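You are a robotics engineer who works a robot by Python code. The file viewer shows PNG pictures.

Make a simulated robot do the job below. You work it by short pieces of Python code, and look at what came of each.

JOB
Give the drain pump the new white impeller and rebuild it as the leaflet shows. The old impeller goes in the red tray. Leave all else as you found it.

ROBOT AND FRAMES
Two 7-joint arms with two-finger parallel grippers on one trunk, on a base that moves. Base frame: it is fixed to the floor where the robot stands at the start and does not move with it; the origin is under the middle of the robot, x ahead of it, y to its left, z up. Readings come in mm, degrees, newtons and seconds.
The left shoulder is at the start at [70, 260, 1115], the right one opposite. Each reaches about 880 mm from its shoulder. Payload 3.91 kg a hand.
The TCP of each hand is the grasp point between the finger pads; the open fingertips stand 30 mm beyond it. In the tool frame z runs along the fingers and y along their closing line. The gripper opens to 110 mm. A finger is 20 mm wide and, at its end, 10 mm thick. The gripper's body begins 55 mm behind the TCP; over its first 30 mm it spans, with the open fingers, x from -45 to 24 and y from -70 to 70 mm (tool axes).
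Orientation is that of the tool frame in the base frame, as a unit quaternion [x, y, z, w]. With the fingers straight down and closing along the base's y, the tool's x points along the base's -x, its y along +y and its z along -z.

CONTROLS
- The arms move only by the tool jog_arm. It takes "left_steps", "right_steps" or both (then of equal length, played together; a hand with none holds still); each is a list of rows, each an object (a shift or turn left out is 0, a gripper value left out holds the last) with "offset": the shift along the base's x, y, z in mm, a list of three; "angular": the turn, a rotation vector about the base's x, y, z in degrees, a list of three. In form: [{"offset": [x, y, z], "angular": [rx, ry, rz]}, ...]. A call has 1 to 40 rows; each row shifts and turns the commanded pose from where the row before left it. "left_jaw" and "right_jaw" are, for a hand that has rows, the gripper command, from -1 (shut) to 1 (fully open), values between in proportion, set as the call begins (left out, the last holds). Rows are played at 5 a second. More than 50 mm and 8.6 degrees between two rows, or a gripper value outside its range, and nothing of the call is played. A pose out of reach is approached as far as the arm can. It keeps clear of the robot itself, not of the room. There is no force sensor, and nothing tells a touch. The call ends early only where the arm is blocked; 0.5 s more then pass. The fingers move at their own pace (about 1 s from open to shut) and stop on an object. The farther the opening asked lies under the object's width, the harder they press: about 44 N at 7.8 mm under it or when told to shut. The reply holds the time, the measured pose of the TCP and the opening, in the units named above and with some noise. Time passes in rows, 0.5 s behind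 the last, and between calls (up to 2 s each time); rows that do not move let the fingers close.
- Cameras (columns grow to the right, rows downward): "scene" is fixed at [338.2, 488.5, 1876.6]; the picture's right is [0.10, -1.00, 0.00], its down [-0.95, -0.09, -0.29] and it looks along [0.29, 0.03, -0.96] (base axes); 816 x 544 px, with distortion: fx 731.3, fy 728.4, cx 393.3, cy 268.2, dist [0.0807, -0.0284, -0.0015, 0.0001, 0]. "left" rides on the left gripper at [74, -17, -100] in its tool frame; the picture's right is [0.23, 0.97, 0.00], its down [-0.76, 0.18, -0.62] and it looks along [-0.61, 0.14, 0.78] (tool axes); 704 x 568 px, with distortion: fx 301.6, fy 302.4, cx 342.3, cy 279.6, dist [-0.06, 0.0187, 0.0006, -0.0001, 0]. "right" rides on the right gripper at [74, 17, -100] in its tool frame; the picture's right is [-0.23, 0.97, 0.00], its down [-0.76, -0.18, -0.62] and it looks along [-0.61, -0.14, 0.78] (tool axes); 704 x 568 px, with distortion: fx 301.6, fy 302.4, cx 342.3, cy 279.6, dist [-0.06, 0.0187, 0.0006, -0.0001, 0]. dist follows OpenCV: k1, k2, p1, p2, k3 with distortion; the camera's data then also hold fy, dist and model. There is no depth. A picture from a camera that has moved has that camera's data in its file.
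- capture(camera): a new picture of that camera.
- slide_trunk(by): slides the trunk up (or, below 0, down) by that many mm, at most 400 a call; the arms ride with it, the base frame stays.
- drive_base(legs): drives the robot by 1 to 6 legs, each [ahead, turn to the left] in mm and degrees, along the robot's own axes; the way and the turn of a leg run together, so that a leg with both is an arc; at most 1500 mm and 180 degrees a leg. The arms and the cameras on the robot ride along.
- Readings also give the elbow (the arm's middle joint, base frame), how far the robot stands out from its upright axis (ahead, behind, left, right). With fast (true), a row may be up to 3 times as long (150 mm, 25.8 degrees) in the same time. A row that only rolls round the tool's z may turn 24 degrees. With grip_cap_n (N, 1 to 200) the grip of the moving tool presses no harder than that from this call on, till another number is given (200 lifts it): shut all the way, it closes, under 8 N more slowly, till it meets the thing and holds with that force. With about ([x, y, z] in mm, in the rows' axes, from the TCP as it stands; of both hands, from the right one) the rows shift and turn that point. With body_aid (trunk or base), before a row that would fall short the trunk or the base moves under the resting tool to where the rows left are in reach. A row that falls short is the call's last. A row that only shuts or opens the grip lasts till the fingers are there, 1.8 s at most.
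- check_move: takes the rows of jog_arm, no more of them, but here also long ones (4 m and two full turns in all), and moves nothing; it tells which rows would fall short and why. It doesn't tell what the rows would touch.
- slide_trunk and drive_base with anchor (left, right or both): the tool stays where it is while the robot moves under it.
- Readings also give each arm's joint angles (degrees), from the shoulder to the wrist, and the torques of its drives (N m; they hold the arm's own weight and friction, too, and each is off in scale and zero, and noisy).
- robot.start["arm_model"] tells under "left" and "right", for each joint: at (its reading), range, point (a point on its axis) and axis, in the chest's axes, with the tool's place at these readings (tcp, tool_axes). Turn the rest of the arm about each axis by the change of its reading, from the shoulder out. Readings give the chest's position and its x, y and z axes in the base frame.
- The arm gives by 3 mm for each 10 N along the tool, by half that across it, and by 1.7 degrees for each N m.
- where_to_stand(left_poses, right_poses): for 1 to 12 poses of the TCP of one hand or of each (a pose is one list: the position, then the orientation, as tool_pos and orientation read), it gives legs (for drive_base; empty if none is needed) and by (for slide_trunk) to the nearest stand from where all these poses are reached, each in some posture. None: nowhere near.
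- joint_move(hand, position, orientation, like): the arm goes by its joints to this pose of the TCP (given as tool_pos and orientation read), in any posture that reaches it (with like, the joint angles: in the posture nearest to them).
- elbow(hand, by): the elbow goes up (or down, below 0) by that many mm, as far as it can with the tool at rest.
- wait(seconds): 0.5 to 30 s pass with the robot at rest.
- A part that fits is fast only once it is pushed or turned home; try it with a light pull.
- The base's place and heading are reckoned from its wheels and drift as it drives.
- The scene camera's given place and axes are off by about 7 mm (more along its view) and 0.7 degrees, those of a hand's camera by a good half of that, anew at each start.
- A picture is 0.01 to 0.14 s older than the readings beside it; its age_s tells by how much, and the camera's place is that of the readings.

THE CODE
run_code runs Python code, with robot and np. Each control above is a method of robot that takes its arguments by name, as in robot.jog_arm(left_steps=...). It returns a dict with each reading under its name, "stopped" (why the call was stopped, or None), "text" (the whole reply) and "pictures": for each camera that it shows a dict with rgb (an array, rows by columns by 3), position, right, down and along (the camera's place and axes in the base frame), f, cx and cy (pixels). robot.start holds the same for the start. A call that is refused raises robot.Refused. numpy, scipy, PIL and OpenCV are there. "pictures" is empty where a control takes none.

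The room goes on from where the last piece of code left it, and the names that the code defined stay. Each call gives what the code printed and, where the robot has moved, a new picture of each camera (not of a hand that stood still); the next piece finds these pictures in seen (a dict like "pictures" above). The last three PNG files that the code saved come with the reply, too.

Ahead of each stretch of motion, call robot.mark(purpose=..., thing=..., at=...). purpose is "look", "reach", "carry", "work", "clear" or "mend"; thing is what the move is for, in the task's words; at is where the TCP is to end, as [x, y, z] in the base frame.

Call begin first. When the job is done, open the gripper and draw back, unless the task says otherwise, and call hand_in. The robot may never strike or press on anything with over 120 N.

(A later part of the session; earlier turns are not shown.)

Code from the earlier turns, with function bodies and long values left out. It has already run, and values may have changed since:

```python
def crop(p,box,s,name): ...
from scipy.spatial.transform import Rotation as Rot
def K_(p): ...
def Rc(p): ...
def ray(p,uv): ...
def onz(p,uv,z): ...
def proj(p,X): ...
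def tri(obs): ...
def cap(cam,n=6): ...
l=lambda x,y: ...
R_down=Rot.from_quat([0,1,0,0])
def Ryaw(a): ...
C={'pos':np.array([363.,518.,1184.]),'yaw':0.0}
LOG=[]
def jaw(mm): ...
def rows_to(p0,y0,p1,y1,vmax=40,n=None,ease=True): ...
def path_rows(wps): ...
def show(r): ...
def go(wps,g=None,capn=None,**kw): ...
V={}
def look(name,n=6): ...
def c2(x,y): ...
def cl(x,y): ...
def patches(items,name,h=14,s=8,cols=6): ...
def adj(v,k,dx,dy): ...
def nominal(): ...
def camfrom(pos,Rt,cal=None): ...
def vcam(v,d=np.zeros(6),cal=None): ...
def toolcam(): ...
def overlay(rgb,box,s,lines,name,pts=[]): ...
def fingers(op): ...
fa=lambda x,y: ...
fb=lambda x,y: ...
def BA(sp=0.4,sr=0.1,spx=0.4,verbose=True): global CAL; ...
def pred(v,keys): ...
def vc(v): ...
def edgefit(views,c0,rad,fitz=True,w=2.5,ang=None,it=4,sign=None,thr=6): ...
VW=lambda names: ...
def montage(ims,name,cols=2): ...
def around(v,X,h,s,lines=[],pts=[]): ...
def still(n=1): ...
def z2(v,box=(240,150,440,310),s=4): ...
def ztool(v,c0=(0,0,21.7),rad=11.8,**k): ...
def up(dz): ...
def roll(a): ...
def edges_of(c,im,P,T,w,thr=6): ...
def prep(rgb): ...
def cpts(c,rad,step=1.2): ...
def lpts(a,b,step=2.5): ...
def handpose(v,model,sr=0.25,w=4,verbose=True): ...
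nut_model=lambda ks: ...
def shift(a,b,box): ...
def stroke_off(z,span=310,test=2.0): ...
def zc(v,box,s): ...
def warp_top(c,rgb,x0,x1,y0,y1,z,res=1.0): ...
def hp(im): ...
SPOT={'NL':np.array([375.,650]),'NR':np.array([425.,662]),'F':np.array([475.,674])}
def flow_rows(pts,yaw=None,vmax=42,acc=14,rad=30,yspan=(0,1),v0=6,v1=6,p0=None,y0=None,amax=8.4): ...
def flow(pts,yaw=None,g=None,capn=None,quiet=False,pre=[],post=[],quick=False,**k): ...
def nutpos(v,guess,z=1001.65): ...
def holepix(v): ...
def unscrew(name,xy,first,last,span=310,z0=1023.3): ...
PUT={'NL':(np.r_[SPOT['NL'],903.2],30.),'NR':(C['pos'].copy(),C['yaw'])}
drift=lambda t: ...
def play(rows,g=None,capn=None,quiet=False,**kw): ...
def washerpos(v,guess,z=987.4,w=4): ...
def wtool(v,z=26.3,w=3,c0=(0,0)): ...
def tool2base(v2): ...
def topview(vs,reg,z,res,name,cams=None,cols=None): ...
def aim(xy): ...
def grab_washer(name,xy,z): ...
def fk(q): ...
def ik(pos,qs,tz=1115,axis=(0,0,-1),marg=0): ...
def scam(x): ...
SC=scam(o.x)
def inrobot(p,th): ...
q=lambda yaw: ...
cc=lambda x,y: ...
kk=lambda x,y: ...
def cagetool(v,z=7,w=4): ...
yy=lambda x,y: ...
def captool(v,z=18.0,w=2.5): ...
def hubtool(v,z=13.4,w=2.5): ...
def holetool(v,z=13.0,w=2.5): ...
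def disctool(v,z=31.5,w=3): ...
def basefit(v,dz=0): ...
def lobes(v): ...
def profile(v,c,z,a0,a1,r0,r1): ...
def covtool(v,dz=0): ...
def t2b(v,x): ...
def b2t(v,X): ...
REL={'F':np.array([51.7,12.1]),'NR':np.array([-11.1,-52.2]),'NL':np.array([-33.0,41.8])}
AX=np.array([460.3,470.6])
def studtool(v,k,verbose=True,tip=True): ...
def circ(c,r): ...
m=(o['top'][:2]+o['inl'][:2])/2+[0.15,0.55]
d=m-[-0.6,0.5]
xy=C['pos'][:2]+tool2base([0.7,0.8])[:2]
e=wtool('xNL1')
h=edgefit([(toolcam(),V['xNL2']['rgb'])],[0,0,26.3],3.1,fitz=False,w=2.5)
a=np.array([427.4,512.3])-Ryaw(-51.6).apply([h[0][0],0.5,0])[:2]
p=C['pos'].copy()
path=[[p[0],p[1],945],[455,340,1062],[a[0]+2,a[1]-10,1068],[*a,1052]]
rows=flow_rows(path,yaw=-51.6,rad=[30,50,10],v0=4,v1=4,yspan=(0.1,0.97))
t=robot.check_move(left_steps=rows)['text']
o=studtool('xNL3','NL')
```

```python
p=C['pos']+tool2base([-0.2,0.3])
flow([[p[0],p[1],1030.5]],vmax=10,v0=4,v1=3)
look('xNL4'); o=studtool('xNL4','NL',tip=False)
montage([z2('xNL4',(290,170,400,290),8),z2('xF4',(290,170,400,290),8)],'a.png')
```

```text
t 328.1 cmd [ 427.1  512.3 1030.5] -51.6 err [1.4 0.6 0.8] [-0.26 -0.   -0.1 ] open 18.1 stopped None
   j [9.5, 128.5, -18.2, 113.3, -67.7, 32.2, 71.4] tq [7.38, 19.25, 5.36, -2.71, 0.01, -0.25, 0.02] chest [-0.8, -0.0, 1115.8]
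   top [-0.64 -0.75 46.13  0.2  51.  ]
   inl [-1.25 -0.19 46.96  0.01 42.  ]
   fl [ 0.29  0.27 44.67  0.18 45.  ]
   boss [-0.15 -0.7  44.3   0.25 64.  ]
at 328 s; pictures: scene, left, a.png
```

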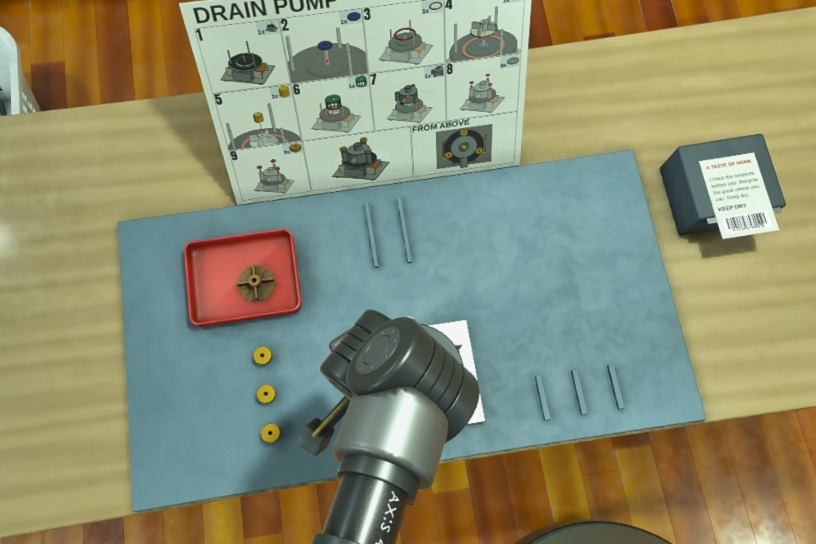

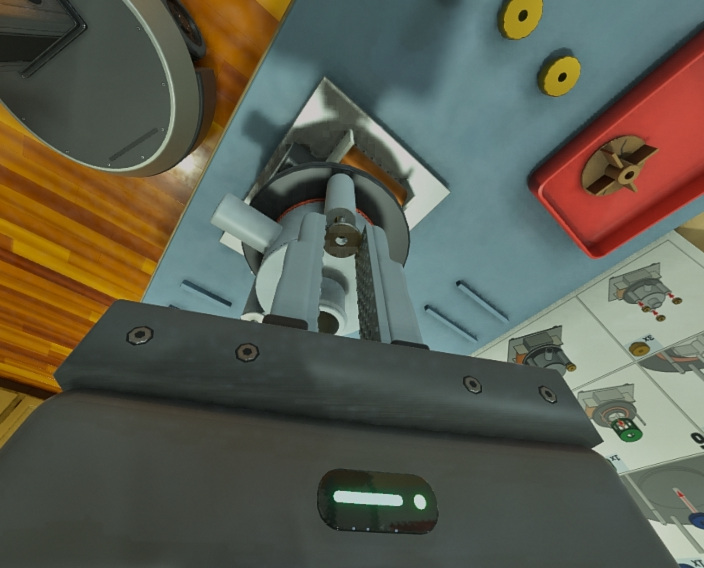

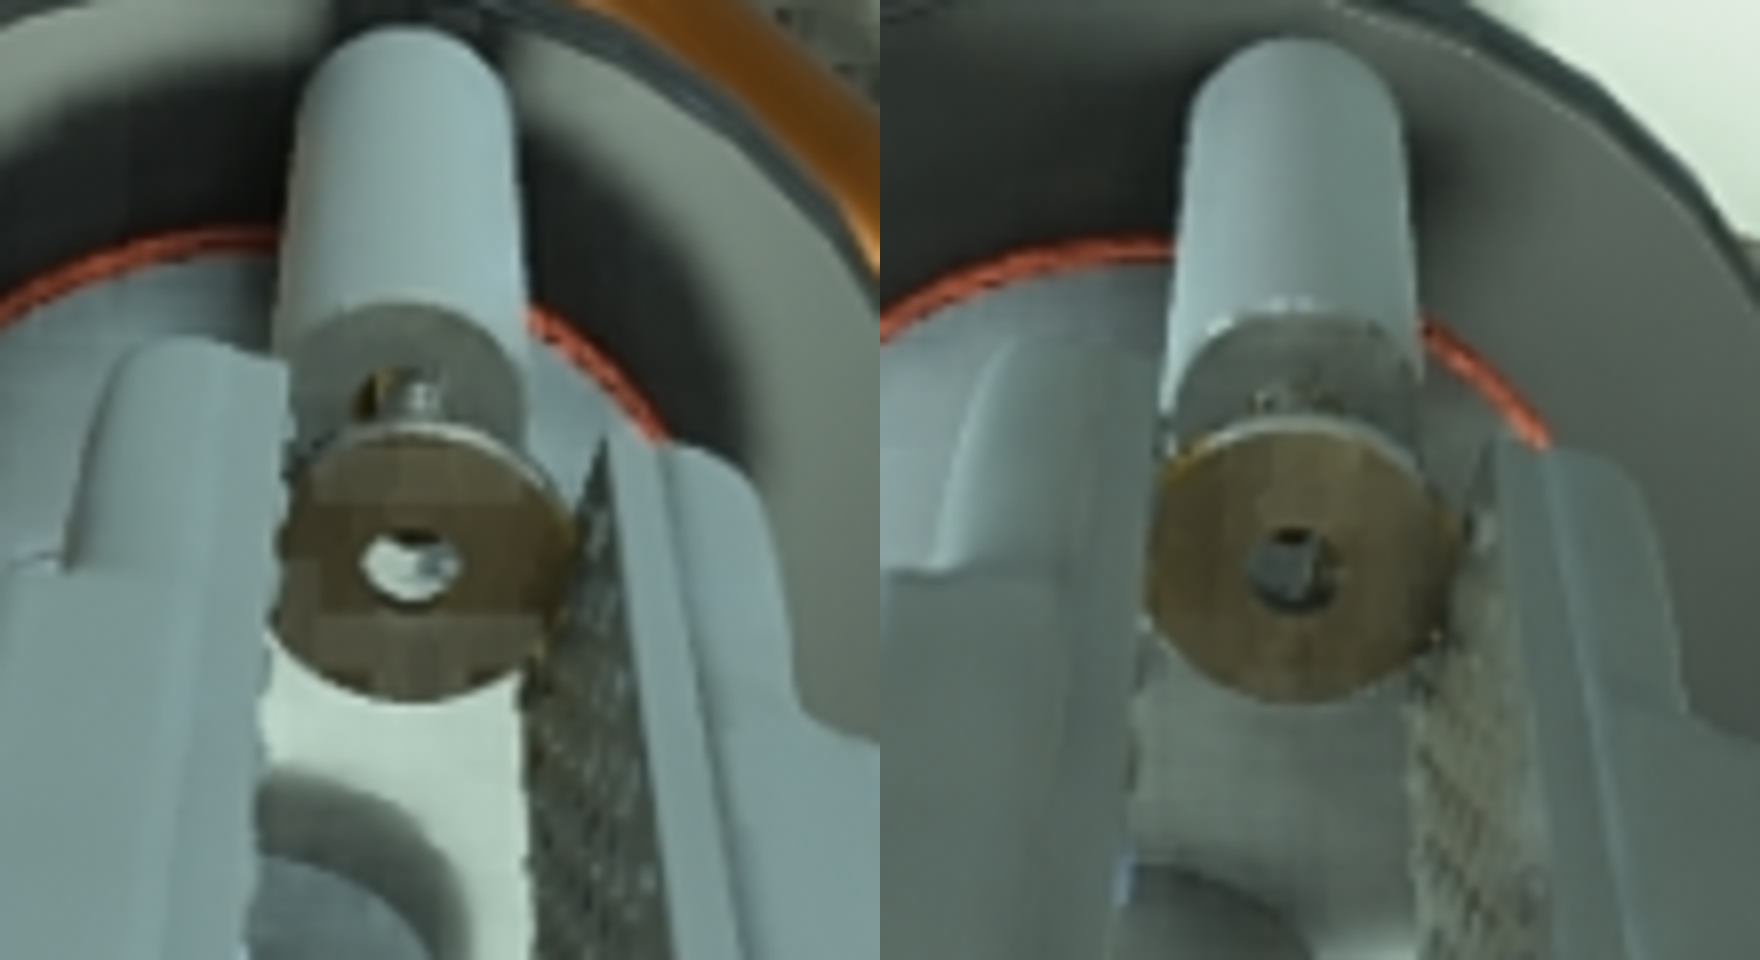

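```python
p=C['pos'].copy()
flow([[p[0],p[1],1016.5]],vmax=4.5,v0=2.5,v1=2.5)
look('xNL5'); print(wtool('xNL5'))
assert LOG[-1][2]['left_tool_pos'][2]<1019.5
robot.mark(purpose='clear',thing='steel washer',at=[p[0],p[1],1042])
play(still(1),g=30,quiet=True); print(LOG[-1][2]['left_opening'])
flow([[p[0],p[1],1042]],vmax=22,v1=14,quiet=True)
look('xNL6'); print(wtool('xNL6',z=54.2,w=4))
montage([z2('xNL5',(280,170,400,290),6),z2('xNL6',(280,150,400,270),6)],'a.png')
def yawof(r):
    R=Rot.from_quat(r['left_orientation'])*R_down.inv(); return R.as_euler('zyx',degrees=True)[0]
for i,(pos,yaw,r) in enumerate(LOG[:80]):
    ye=(yawof(r)-yaw+180)%360-180
    print(i,r['time'],pos,round(yaw,1),'err',np.round(np.array(r['left_tool_pos'])-pos,1),round(ye,1),'op',r['left_opening'],'j7',r['left_joint angles'][6],'t7',r['left_joint torques'][6])
```

```text
t 329.2 cmd [ 427.1  512.3 1016.5] -51.6 err [1.1 1.3 0.5] [-0.21  0.1  -0.1 ] open 18.1 stopped None
   j [9.5, 127.0, -19.1, 114.0, -67.2, 30.3, 72.0] tq [7.32, 18.67, 4.6, -2.39, 0.04, -0.23, -0.01] chest [-0.9, -0.1, 1115.9]
(array([ 0.38, -0.47, 26.3 , 10.46]), np.float64(0.2328597433806395), 64)
30.0
(array([ 0.43,  0.86, 54.2 ,  9.35]), np.float64(0.14509083939198697), 80)
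0 2.8 [ 415.  512. 1140.] -85.0 err [-0.6  1.7  0.3] -0.1 op 60.0 j7 31.8 t7 0.01
1 5.4 [ 438.  511. 1105.] -170.0 err [-0.7 -1.1 -0.6] -0.2 op 60.0 j7 -50.7 t7 -0.01
2 8.5 [ 427.26  511.15 1046.  ] -275.0 err [1.8 0.2 1.3] 0.1 op 40.1 j7 -148.8 t7 0.06
3 9.4 [ 427.15  511.25 1024.  ] -275.0 err [0.2 1.  1. ] -0.1 op 40.1 j7 -147.5 t7 -0.1
4 10.1 [ 427.15  511.25 1024.  ] -275.0 err [0.2 2.  0.1] -0.3 op 22.5 j7 -147.5 t7 0.03
5 11.0 [ 427.15  511.25 1024.  ] -228.0 err [0.2 2.  0.2] -0.3 op 22.4 j7 -101.9 t7 0.11
6 13.7 [ 427.15  511.25 1024.  ] 30.0 err [-0.   1.4  0.9] -0.3 op 22.3 j7 154.4 t7 -0.04
7 14.1 [ 427.15  511.25 1026.5 ] 30.0 err [-0.   1.4 -1.6] -0.5 op 22.3 j7 154.5 t7 -0.01
8 14.9 [ 427.15  511.25 1024.7 ] 30.0 err [-0.   1.5  0.2] -0.6 op 22.3 j7 154.3 t7 -0.05
9 19.3 [ 427.15  511.25 1024.7 ] -280.0 err [0.5 0.4 0.3] -0.3 op 33.4 j7 -151.3 t7 0.04
10 23.0 [ 427.15  511.25 1027.  ] 30.0 err [ 1.5  1.  -1.3] -0.1 op 22.4 j7 155.3 t7 0.03
11 27.1 [ 427.15  511.25 1025.7 ] -280.0 err [-0.5  0.1 -0.3] -0.3 op 33.1 j7 -151.3 t7 -0.03
12 31.1 [ 427.15  511.25 1028.7 ] 30.0 err [-0.4  0.9 -1.3] 0.1 op 22.0 j7 155.4 t7 -0.01
13 31.5 [ 427.15  511.25 1027.1 ] 30.0 err [-0.4  0.9  0.3] 0.4 op 22.0 j7 155.5 t7 0.04
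14 35.0 [ 427.15  511.25 1027.1 ] -280.0 err [0.2 0.1 1.3] -0.4 op 33.3 j7 -151.5 t7 0.01
15 35.6 [ 427.25  512.8  1025.6 ] -280.0 err [0.4 0.2 0.5] -0.1 op 33.3 j7 -151.5 t7 -0.04
16 39.7 [ 427.25  512.8  1026.5 ] 30.0 err [0.4 0.3 0. ] -0.2 op 22.2 j7 154.8 t7 0.05
17 40.4 [ 427.25  512.8  1029.  ] 30.0 err [ 0.4  0.3 -2.5] -0.2 op 22.2 j7 154.9 t7 -0.07
18 40.8 [ 427.25  512.8  1026.6 ] 30.0 err [ 0.4  0.3 -0.1] -0.3 op 22.2 j7 154.8 t7 -0.02
19 44.3 [ 427.25  512.8  1026.6 ] -280.0 err [1.1 0.  0.3] -0.6 op 33.1 j7 -152.2 t7 -0.04
20 48.5 [ 427.25  512.8  1029.5 ] 30.0 err [ 0.4 -0.7  0. ] -0.1 op 22.0 j7 154.7 t7 -0.1
21 49.4 [ 427.25  512.8  1057.5 ] 30.0 err [-0.1 -0.5 -0.4] -0.3 op 22.0 j7 152.3 t7 -0.09
22 51.7 [375. 650. 912.] 30.0 err [ 0.2 -0.9  1.5] -0.3 op 22.0 j7 134.1 t7 -0.03
23 52.6 [375.  650.  895.5] 30.0 err [ 0.4 -0.6  9.3] -0.3 op 22.0 j7 134.2 t7 -0.12
24 53.2 [375.  650.  903.2] 30.0 err [ 0.5 -0.3  1.7] -0.3 op 22.0 j7 134.2 t7 -0.04
25 53.7 [375.  650.  903.2] 30.0 err [ 0.2 -0.1  1.2] -0.3 op 36.4 j7 134.1 t7 0.0
26 58.4 [ 449.95  418.85 1042.  ] -292.0 err [ 0.9 -0.2  0.7] -0.6 op 33.2 j7 -150.0 t7 0.05
27 59.2 [ 450.45  418.3  1023.3 ] -292.0 err [ 0.4 -0.3  1.5] -0.6 op 33.2 j7 -148.6 t7 0.04
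28 63.6 [ 450.45  418.3  1024.17] 18.0 err [-0.3  0.4  1.2] -0.5 op 22.4 j7 159.4 t7 0.06
29 67.0 [ 450.45  418.3  1024.17] -292.0 err [-0.3 -0.4  1.1] -0.6 op 33.0 j7 -148.5 t7 0.01
30 71.1 [ 450.45  418.3  1025.04] 18.0 err [ 1.6 -0.5 -0. ] -0.4 op 22.2 j7 159.7 t7 0.03
31 77.2 [ 450.45  418.3  1025.04] -292.0 err [ 0.1 -0.7  0.2] -0.8 op 33.0 j7 -148.9 t7 -0.01
32 81.1 [ 450.45  418.3  1025.91] 18.0 err [ 0.2 -0.3 -0.6] -0.4 op 22.3 j7 159.4 t7 0.03
33 84.6 [ 450.45  418.3  1025.91] -292.0 err [-0.8 -0.8  1.4] -0.6 op 32.9 j7 -148.6 t7 -0.02
34 88.5 [ 450.45  418.3  1026.78] 18.0 err [-0.6 -0.5  1. ] -0.5 op 22.0 j7 159.2 t7 0.0
35 92.2 [ 450.45  418.3  1026.78] -292.0 err [-0.6  0.   1.2] -1.2 op 33.1 j7 -149.2 t7 0.02
36 96.2 [ 450.45  418.3  1027.65] 18.0 err [1.6 0.2 0.6] -0.6 op 22.3 j7 159.3 t7 0.02
37 96.8 [ 450.45  418.3  1029.65] 18.0 err [-0.6  0.6  0.6] -0.8 op 22.3 j7 159.1 t7 -0.08
38 99.7 [425.  662.  902.8] 18.0 err [ 0.1 -0.1  1.4] -0.8 op 22.3 j7 118.8 t7 0.04
39 100.6 [425.  662.  902.8] 18.0 err [-1.3  1.   0.1] -0.8 op 36.2 j7 118.8 t7 0.02
40 105.1 [ 513.    483.25 1042.  ] -288.0 err [0.5 0.2 1.1] -0.7 op 33.2 j7 -162.6 t7 0.02
41 105.9 [ 513.4  483.3 1023.3] -288.0 err [0.3 0.3 0. ] -0.6 op 33.2 j7 -161.0 t7 0.08
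42 110.0 [ 513.4   483.3  1024.17] 22.0 err [-0.2 -0.1  0.8] -0.8 op 21.9 j7 142.8 t7 0.03
43 113.6 [ 513.4   483.3  1024.17] -288.0 err [-0.7 -0.1  1.1] -1.0 op 33.2 j7 -161.0 t7 -0.04
44 117.5 [ 513.4   483.3  1025.04] 22.0 err [-0.9 -0.1  0.5] -0.9 op 22.2 j7 143.2 t7 0.07
45 121.0 [ 513.4   483.3  1025.04] -288.0 err [ 0.4 -0.6  1.8] -1.2 op 32.9 j7 -161.5 t7 -0.05
46 125.1 [ 513.4   483.3  1025.91] 22.0 err [ 0.8  0.2 -0.5] -0.9 op 22.3 j7 143.2 t7 0.1
47 128.7 [ 513.4   483.3  1025.91] -288.0 err [ 1.2 -0.1 -0.4] -1.0 op 32.7 j7 -160.8 t7 0.04
48 132.8 [ 513.4   483.3  1026.78] 22.0 err [-0.1  0.1 -0.2] -1.1 op 22.2 j7 143.2 t7 -0.02
49 136.4 [ 513.4   483.3  1026.78] -288.0 err [-0.3  0.  -0.1] -1.2 op 33.2 j7 -161.0 t7 0.02
50 140.3 [ 513.4   483.3  1027.65] 22.0 err [1.2 0.7 0.9] -1.2 op 22.1 j7 142.9 t7 0.01
51 140.9 [ 513.4   483.3  1029.65] 22.0 err [ 1.2 -0.1 -0.8] -1.3 op 22.1 j7 142.6 t7 -0.06
52 143.7 [475. 674. 903.] 22.0 err [0.1 0.3 2. ] -1.3 op 22.1 j7 119.5 t7 0.06
53 144.5 [475. 674. 903.] 22.0 err [0.3 1.2 0.4] -1.3 op 35.9 j7 119.6 t7 -0.04
54 147.3 [ 513.3  483.1 1036. ] 13.5 err [-0.  -2.1  0.7] 0.2 op 29.9 j7 138.1 t7 -0.05
55 148.3 [ 513.   484.  1013.6] 13.5 err [ 0.1 -1.5  0.9] 0.2 op 29.9 j7 139.6 t7 0.06
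56 148.9 [ 513.7  483.3 1013.6] 13.5 err [-1.3  0.3  1.2] 0.2 op 29.9 j7 139.5 t7 -0.01
57 150.4 [ 513.7  483.3 1013.6] 13.5 err [-1.5 -0.1  1.7] 0.2 op 19.2 j7 139.5 t7 -0.06
58 151.6 [ 513.7  483.3 1037.6] 13.5 err [-0.2 -0.6  0.1] 0.2 op 19.2 j7 137.7 t7 -0.05
59 154.2 [452.7 291.  918. ] 2.0 err [-0.9  1.4 -0.7] 0.1 op 19.2 j7 170.2 t7 -0.1
60 155.2 [452.7 292.8 900.5] 2.0 err [-0.1  1.2  2. ] 0.2 op 19.2 j7 169.9 t7 -0.1
61 156.1 [452.7 292.8 901.3] 2.0 err [ 1.  -0.9  2.1] 0.2 op 30.3 j7 170.1 t7 -0.01
62 156.3 [452.7 292.8 901.3] 2.0 err [ 1.3 -0.6  1.9] 0.2 op 30.3 j7 170.1 t7 -0.11
63 159.9 [ 450.7  418.2 1036. ] -101.4 err [-1.2  0.2  1.5] -0.0 op 30.3 j7 40.5 t7 0.04
64 160.8 [ 449.4  417.5 1013.7] -101.4 err [-1.   0.4  0.1] 0.3 op 30.3 j7 42.3 t7 0.01
65 161.3 [ 450.   417.1 1013.7] -101.4 err [-0.2  0.1 -0.3] 0.3 op 30.3 j7 42.3 t7 -0.02
66 162.8 [ 450.   417.1 1013.7] -101.4 err [ 0.2 -0.  -0.3] 0.3 op 18.0 j7 42.3 t7 -0.03
67 163.9 [ 450.   417.1 1037.7] -101.4 err [-0.1 -0.5  0.5] 0.3 op 18.0 j7 40.8 t7 0.01
68 166.3 [463.8 244.3 901.2] -160.0 err [ 0.5 -0.4  1.5] 0.3 op 18.0 j7 13.1 t7 -0.01
69 166.9 [463.8 244.3 901.2] -160.0 err [ 0.7  1.4 -0.6] 0.3 op 29.9 j7 13.1 t7 0.01
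70 170.8 [ 427.6  512.3 1036. ] -51.6 err [ 0.2  0.7 -0.3] 0.1 op 29.9 j7 73.3 t7 -0.07
71 171.9 [ 427.3  512.7 1013.6] -51.6 err [-0.7  1.1 -0.1] 0.1 op 29.9 j7 74.5 t7 -0.03
72 172.4 [ 427.4  511.7 1013.6] -51.6 err [ 1.2 -0.2  2.3] 0.1 op 29.9 j7 74.6 t7 0.03
73 173.7 [ 427.4  511.7 1013.6] -51.6 err [ 0.5  0.2 -0.2] 0.1 op 18.3 j7 74.6 t7 -0.01
74 174.9 [ 427.4  511.7 1037.6] -51.6 err [-0.8 -0.1  1.6] 0.1 op 17.8 j7 73.1 t7 -0.01
75 175.9 [ 427.4  511.7 1063.6] -51.6 err [ 0.6 -0.5  0.1] 0.1 op 17.8 j7 71.1 t7 -0.1
76 177.5 [ 531.   403.6 1064. ] -64.5 err [0.5 0.1 0.9] 0.0 op 17.8 j7 71.0 t7 -0.06
77 180.6 [475.2 195.6 912. ] -160.0 err [0.8 0.  0.1] 0.0 op 17.8 j7 25.2 t7 0.04
78 181.4 [475.2 195.7 902.8] -160.0 err [-0.3 -0.1  0.6] 0.1 op 17.8 j7 25.2 t7 0.03
79 182.0 [475.2 195.7 902.8] -160.0 err [-0.6  0.2  0.3] 0.1 op 30.2 j7 25.2 t7 -0.05
at 331 s; pictures: scene, left, a.png
```

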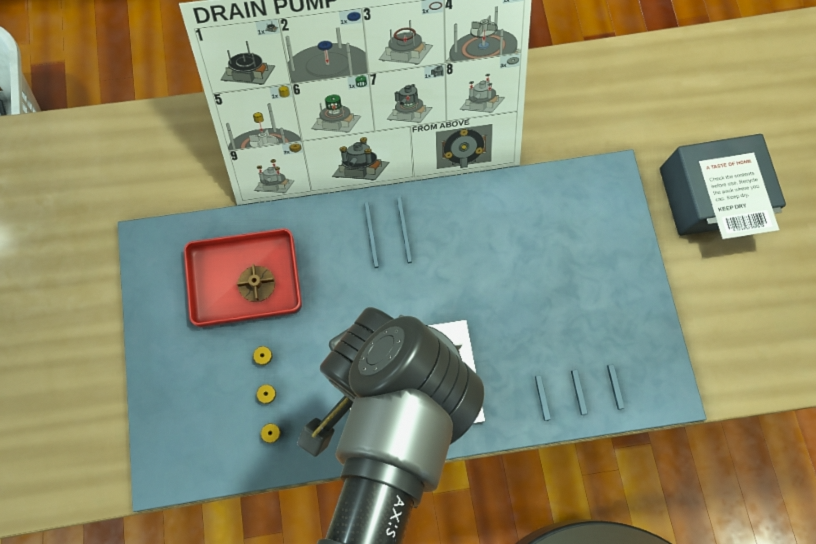

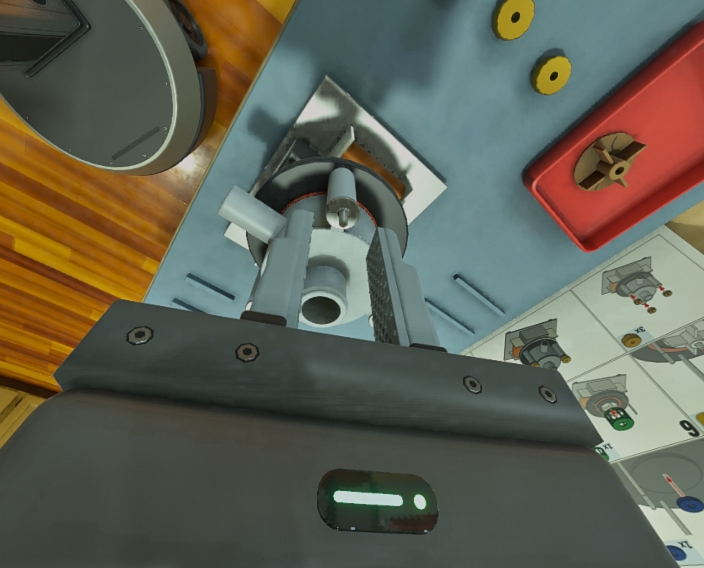

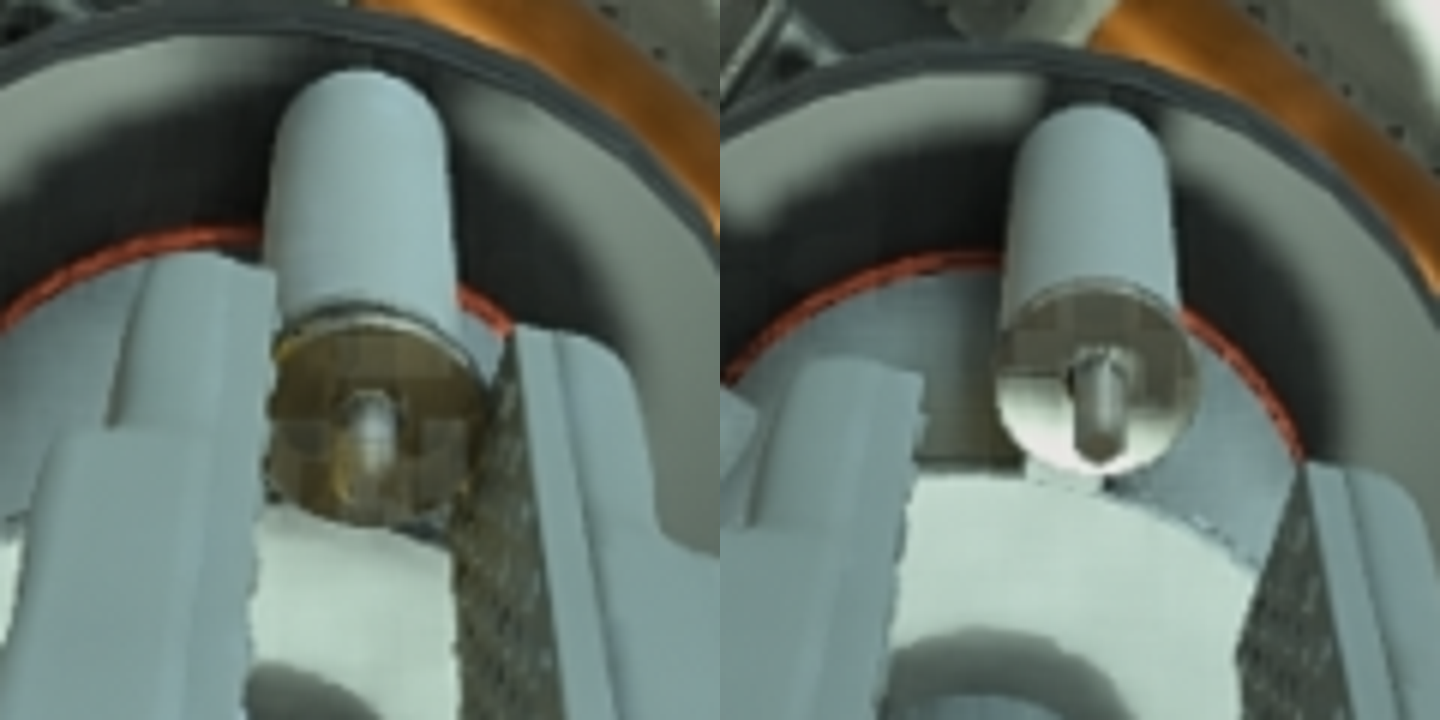

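```python
print(PUT,SPOT)
s=cap('scene',6)
for k in SPOT: print(k,edgefit([(SC,s['rgb'])],[*SPOT[k][:2],881.6],11.8,fitz=False,w=2.5)[0], nutpos('xNL6',SPOT[k][:2],881.6)[0] if k!='NL' else '')
robot.mark(purpose='reach',thing='brass thumb nut',at=[375,650,903])
rows=flow_rows([[420,528,1050],[380,640,1010],[375,650,960],[375,650,922]],yaw=30,rad=[12,45,20],v0=12,yspan=(0,0.95))
t=robot.check_move(left_steps=rows)['text']; print(t[:300]); assert 'every row' in t
play(rows,g=34)
look('nNL0'); cv=[(toolcam(),V['nNL0']['rgb'])]
print(edgefit(cv,[0,0,40.6],11.8,fitz=False,w=4),edgefit(cv,[0,0,40.6],11.8,fitz='r',w=4))
for v in ['M3','M4','NRm','NRr','Fm','Fr','G1','G10']: print(v,V[v]['cmd'],holepix(v))
z2('nNL0',(280,170,400,290),6).save('a.png')
```

```text
{'NL': (array([375. , 650. , 903.2]), 30.0), 'NR': (array([425. , 662. , 902.8]), 17.999999999999982), 'F': (array([475., 674., 903.]), 21.999999999999925)} {'NL': array([375., 650.]), 'NR': array([425., 662.]), 'F': array([475., 674.])}
NL [375.5  649.88 881.6   11.81] 
NR [425.58 662.49 881.6   11.73] [425.61 662.23 881.6   11.73]
F [476.32 674.14 881.6   11.68] [476.05 673.68 881.6   11.69]
every row is in reach
t 333.5 cmd [375. 650. 922.] 30.0 err [-0.7  0.   0.6] [ 0.17 -0.19  0.02] open 34.0 stopped None
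   j [28.7, 117.1, -51.1, 98.2, -67.1, 20.4, 127.5] tq [2.71, 21.57, 5.18, -2.6, 0.1, -0.25, -0.04] chest [-0.1, 0.2, 1115.7]
(array([ 0.25,  1.19, 40.6 , 11.82]), np.float64(0.4664371248735063), 93) (array([ 0.44,  1.15, 40.25, 11.8 ]), np.float64(0.4133444645182134), 93)
M3 (array([375. , 650. , 903.2]), np.float64(29.659999999999982)) [0.58 0.43]
M4 (array([375. , 650. , 903.2]), np.float64(29.657222222222206)) [ 0.22 -0.22]
NRm (array([425. , 662. , 902.8]), np.float64(17.25262499999998)) [0.93 0.28]
NRr (array([425. , 662. , 902.8]), np.float64(17.243999999999982)) [-0.45  0.3 ]
Fm (array([475., 674., 903.]), np.float64(20.773999999999926)) [ 0.63 -0.08]
Fr (array([475., 674., 903.]), np.float64(20.772222222222148)) [-0.58 -0.06]
G1 (array([ 427.15,  511.25, 1024.  ]), np.float64(-275.10055555555573)) [-0.24  0.35]
G10 (array([ 427.25,  512.8 , 1029.5 ]), np.float64(29.686111111111092)) [0.42 0.45]
at 334 s; pictures: scene, left, a.png
```

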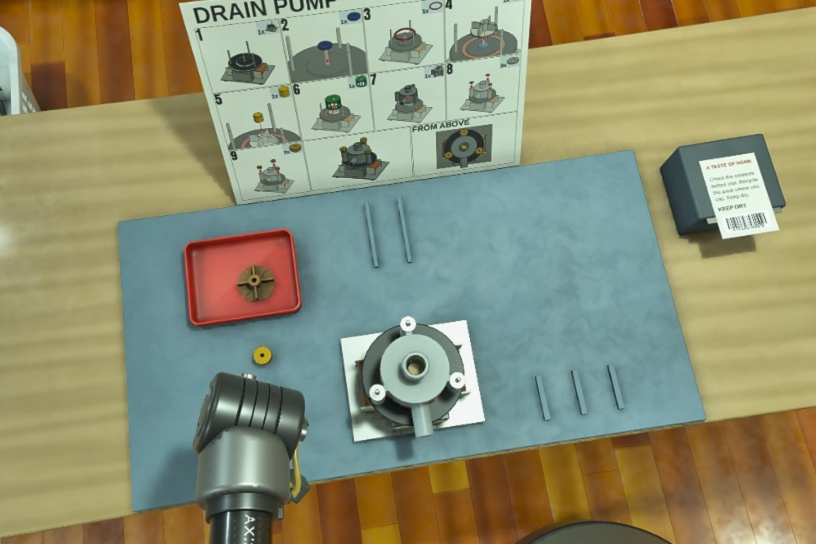

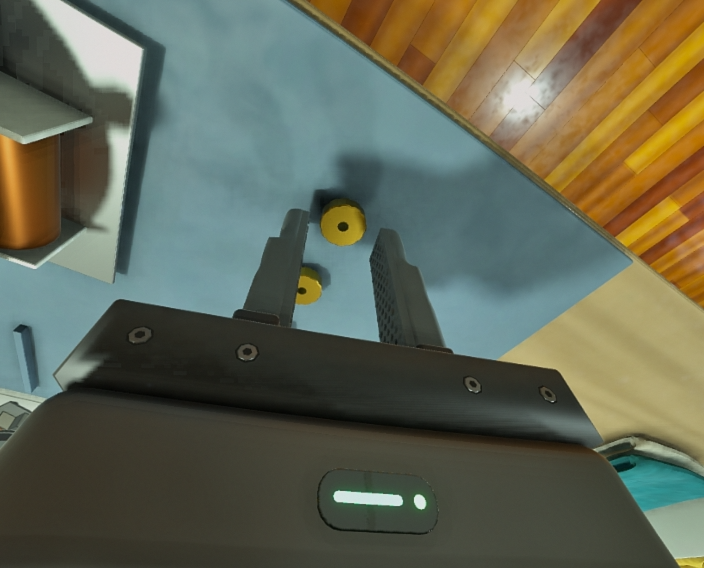

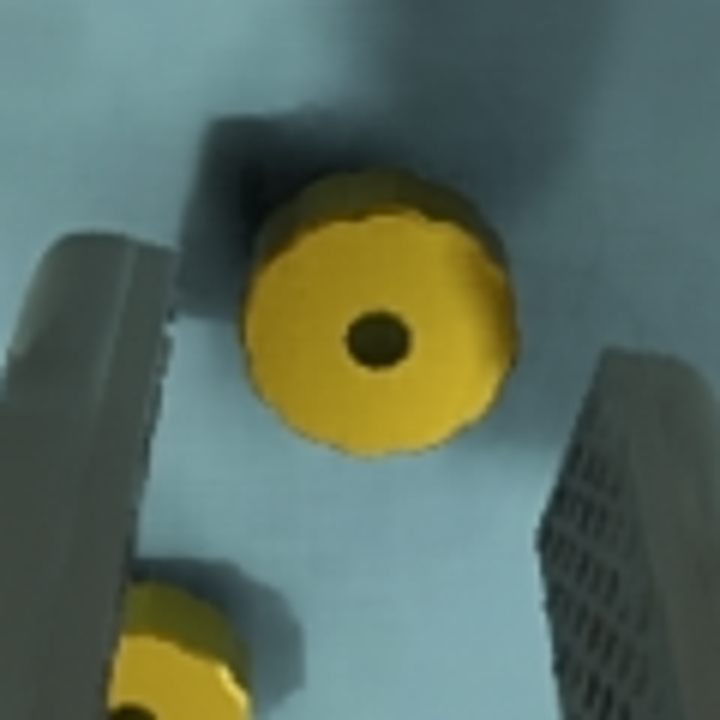

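```python
def nuthole(v,z=21.7,c=(0,0.3)):
    cv=[(toolcam(),V[v]['rgb'])]
    a=edgefit(cv,[*c,z],11.8,fitz=False,w=3.5)[0]; b=edgefit(cv,[a[0],a[1],z],3.0,fitz=False,w=1.8)[0]
    return a,b
print(nuthole('nNL0',40.5))
p=C['pos']+tool2base([0.3,0.7])
flow([[p[0],p[1],903.0]],vmax=10,v1=3,quiet=True)
look('nNL1'); a,b=nuthole('nNL1'); print(a,b)
d=b[:2]-[0,0.3]
if abs(d[0])>0.6: play([{'offset':tool2base(d*0.8).tolist()}],g=0,capn=200)
else: play(still(1),g=0,capn=200)
look('nNL2'); print(nuthole('nNL2'),nuthole('G10'),nuthole('G1'))
montage([z2('nNL2',(280,170,400,290),6),z2('G10',(280,170,400,290),6)],'a.png')
```

```text
(array([ 0.31,  1.18, 40.5 , 11.82]), array([ 0.16,  1.05, 40.5 ,  2.79]))
[-0.22 -0.07 21.7  11.67] [-0.2  -0.06 21.7   2.83]
t 335.3 cmd [374.4 650.5 903. ] 30.0 err [-0.6 -0.2  0.2] [ 0.06 -0.22 -0.09] open 22.1 stopped None
   j [29.5, 115.6, -53.9, 98.2, -65.1, 18.7, 127.6] tq [3.35, 22.62, 5.52, -1.99, -0.04, -0.12, -0.02] chest [-0.0, 0.4, 1115.7]
(array([-0.08,  0.28, 21.7 , 11.65]), array([-0.14,  0.21, 21.7 ,  2.83])) (array([ 0.29,  0.21, 21.7 , 11.52]), array([ 0.37, -0.01, 21.7 ,  2.82])) (array([-0.25,  0.33, 21.7 , 11.66]), array([-0.22,  0.14, 21.7 ,  2.8 ]))
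at 335 s; pictures: scene, left, a.png
```

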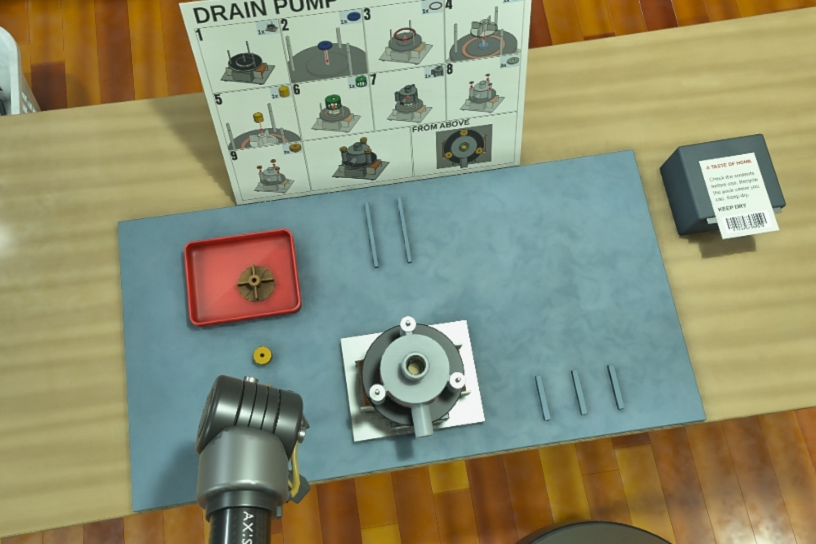

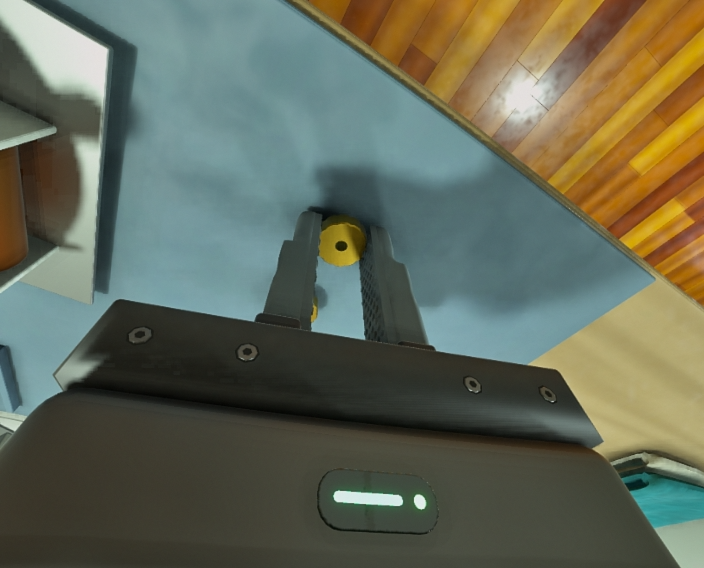

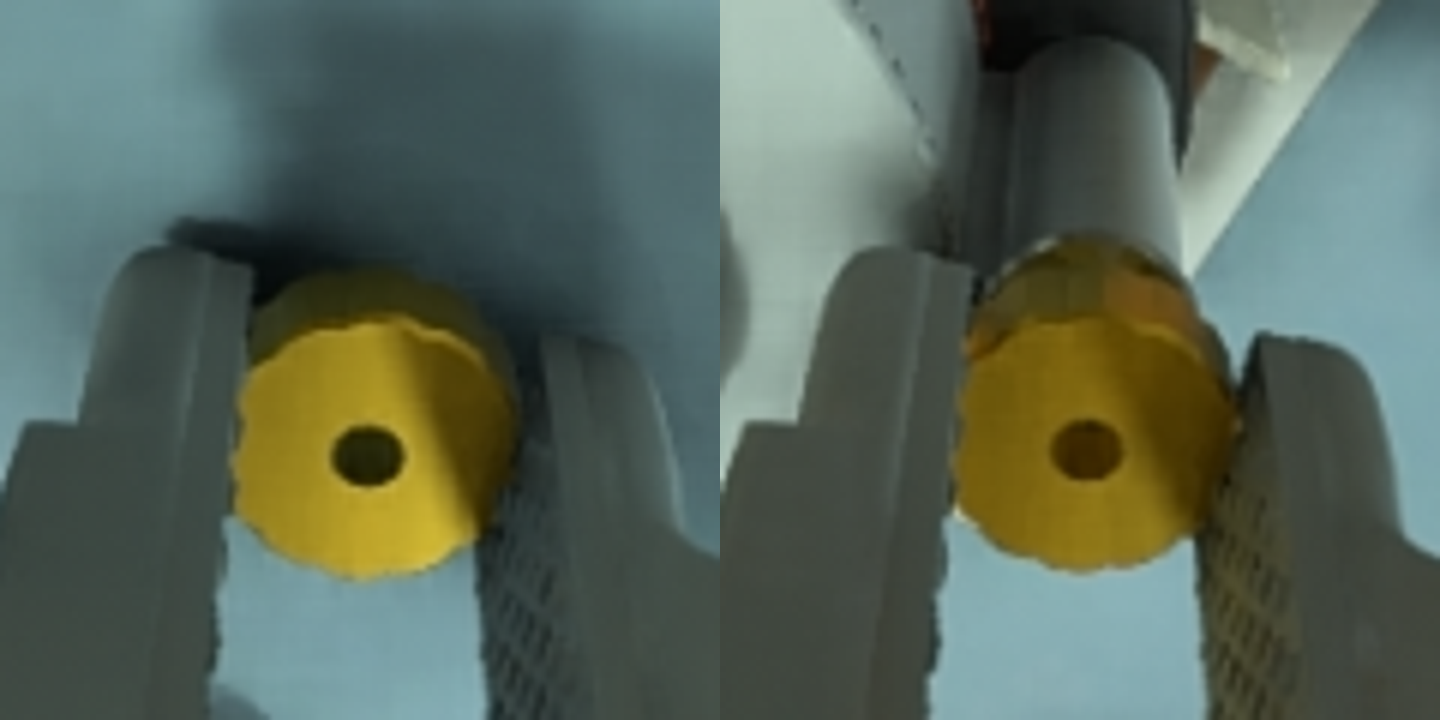

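```python
robot.mark(purpose='carry',thing='brass thumb nut',at=[427.3,512.3,1027])
a=np.array([427.3,512.3])-Ryaw(30).apply([-0.1,0.25,0])[:2]; p=C['pos'].copy()
path=[[p[0],p[1],960],[405,580,1072],[a[0]-3,a[1]+8,1078],[*a,1066]]
rows=flow_rows(path,rad=[35,45,9],v0=4,v1=4); t=robot.check_move(left_steps=rows)['text']; print(t[:300]); assert 'every row' in t
play(rows)
look('nNL3'); print(nuthole('nNL3'))
def ring(c,r,a0=0,a1=360,st=4):
    A=np.radians(np.arange(a0,a1,st)); return (np.array(c)+np.c_[r*np.cos(A),r*np.sin(A),0*A], np.c_[-np.sin(A),np.cos(A),0*A])
o=studtool('nNL3','NL')
overlay(V['nNL3']['rgb'],(290,150,400,280),8,[circ(o['boss'],8.8),circ(o['tip'],1.6)],'a.png')
```

```text
every row is in reach
t 337.5 cmd [ 427.3  512.  1066. ] 30.0 err [-0.6  0.4  0.5] [-0.08 -0.14  0.02] open 22.1 stopped None
   j [9.7, 132.5, -16.9, 111.0, -68.8, 37.2, 150.8] tq [8.47, 18.68, 5.05, -3.22, 0.13, -0.18, -0.02] chest [-0.4, -0.3, 1115.0]
(array([-0.26,  0.4 , 21.7 , 11.66]), array([-0.15,  0.19, 21.7 ,  2.83]))
   top [ 0.07  0.94 79.91  0.2  86.  ]
   inl [ 0.11  0.81 80.13  0.09 94.  ]
   fl [-1.4  -1.05 84.58  0.44 51.  ]
   boss [-1.35  0.13 79.8   0.49 58.  ]
   tip [-1.56  1.29 66.8   0.22 93.  ]
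at 338 s; pictures: scene, left, a.png
```

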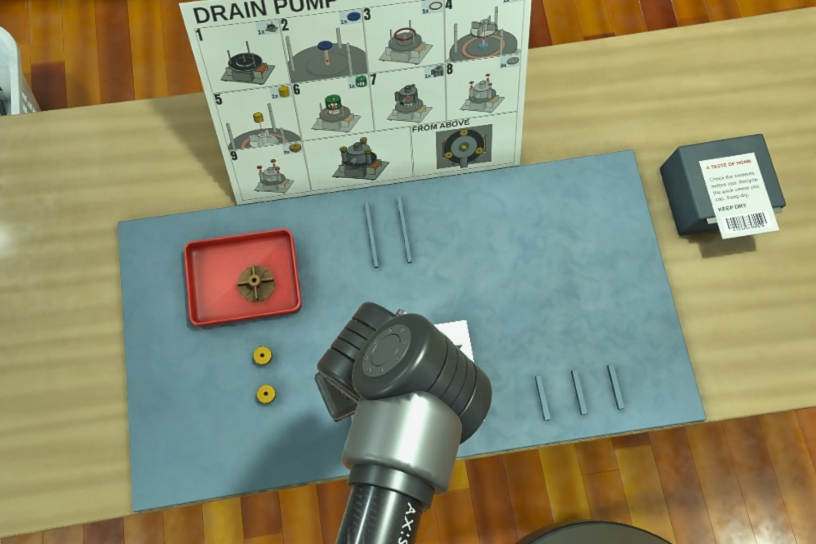

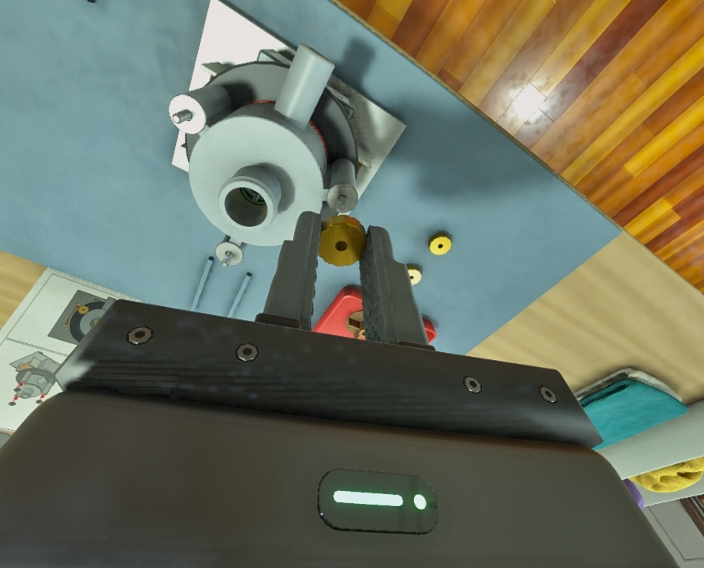

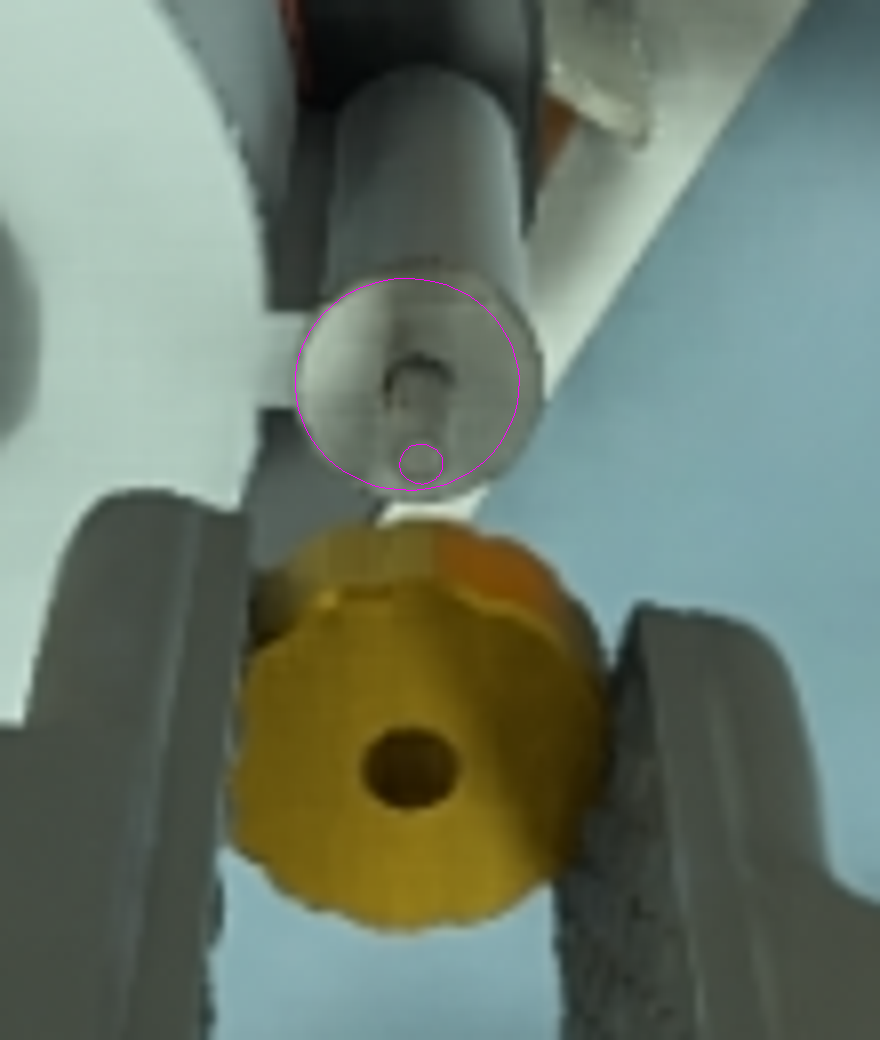

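```python
print(wtool('nNL3',z=78.4,c0=(-0.8,1)))
p=C['pos']+tool2base([-0.45,0.55])
flow([[p[0],p[1],1039]],vmax=10,v0=4,v1=3)
look('nNL4'); o=studtool('nNL4','NL',tip=False); print(wtool('nNL4',z=51.4,c0=(-0.3,0.3)))
m=(o['top'][:2]+o['inl'][:2])/2+[-0.89,0.14]; print('stud',m,'d',m-[-0.2,0.25])
overlay(V['nNL4']['rgb'],(290,160,400,290),8,[circ([*m,51.4],9.8)],'a.png')
```

```text
(array([-0.68,  1.23, 78.4 ,  9.65]), np.float64(0.19690047449123266), 90)
t 338.7 cmd [ 427.4  512.7 1039. ] 30.0 err [1.2 1.  1.2] [-0.3  -0.2  -0.09] open 22.1 stopped None
   j [9.8, 129.5, -18.0, 113.0, -67.7, 33.2, 152.8] tq [8.04, 19.28, 4.75, -3.29, 0.09, -0.19, 0.03] chest [-0.4, -0.3, 1115.0]
   top [ 0.67  1.47 53.18  0.11 79.  ]
   inl [ 0.68  1.34 53.36  0.09 94.  ]
   fl [-1.17 -0.1  55.89  0.28 38.  ]
   boss [ 0.92  1.3  52.8   0.64 61.  ]
(array([ 0.26,  1.64, 51.4 ,  9.66]), np.float64(0.18778307287755824), 63)
stud [-0.21  1.54] d [-0.01  1.29]
at 339 s; pictures: scene, left, a.png
```

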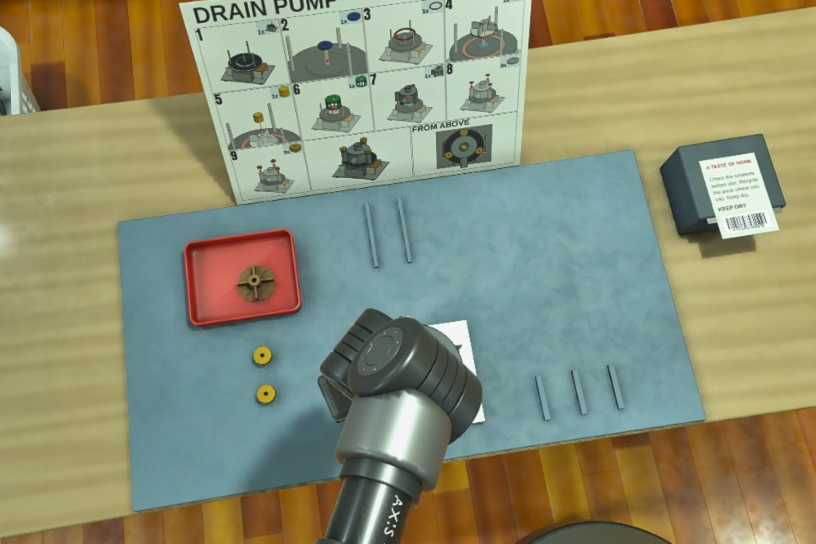

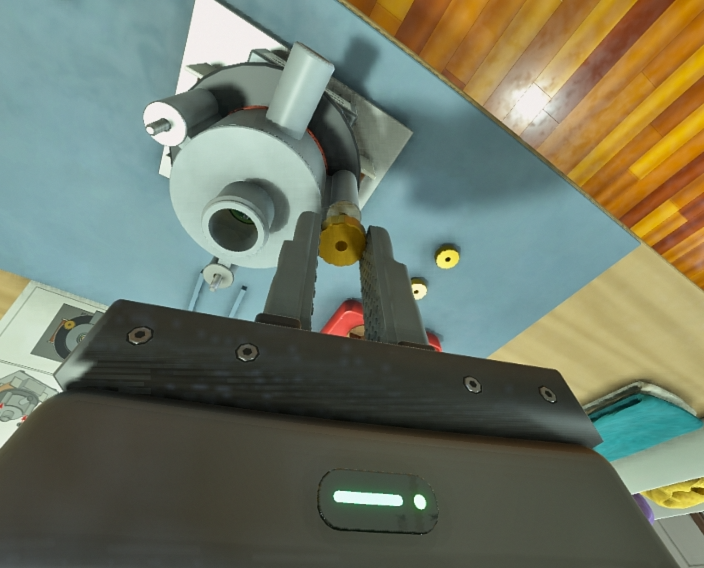

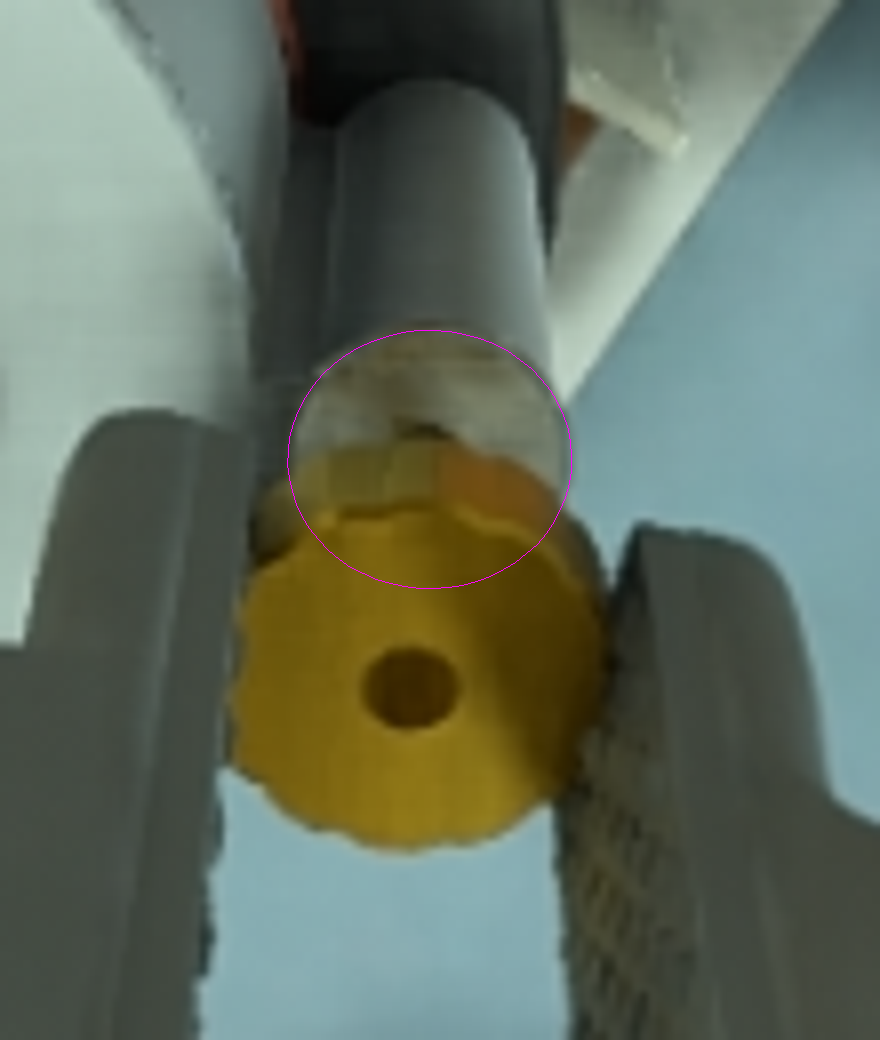

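```python
p=C['pos']+tool2base([0.1,1.1])
flow([[p[0],p[1],1038],[p[0],p[1],1030.5]],vmax=3,v0=1.5,v1=2,rad=0.6)
look('nNL5'); o=studtool('nNL5','NL',tip=False); print(nuthole('nNL5'))
m=(o['top'][:2]+o['inl'][:2])/2+[-0.89,0.14]; print('stud',m,'d',m-[-0.2,0.25])
montage([z2('nNL5',(280,170,400,290),6),z2('G10',(280,170,400,290),6)],'a.png')
```

```text
t 339.9 cmd [ 426.8  513.6 1030.5] 30.0 err [-0.6 -0.7  1.2] [-0.05 -0.25 -0.09] open 22.1 stopped None
   j [10.1, 128.5, -18.7, 113.6, -67.4, 31.9, 153.2] tq [8.17, 19.2, 5.02, -3.46, 0.06, -0.24, 0.01] chest [-0.5, -0.6, 1115.0]
   top [ 0.13 -0.07 44.46  0.17 70.  ]
   inl [ 0.08 -0.15 44.67  0.1  94.  ]
   fl [-0.65 -0.04 44.58  0.23 38.  ]
   boss [-0.75 -0.41 44.3   0.36 36.  ]
(array([-0.23,  0.34, 21.7 , 11.67]), array([-0.14,  0.19, 21.7 ,  2.84]))
stud [-0.78  0.03] d [-0.58 -0.22]
at 340 s; pictures: scene, left, a.png
```

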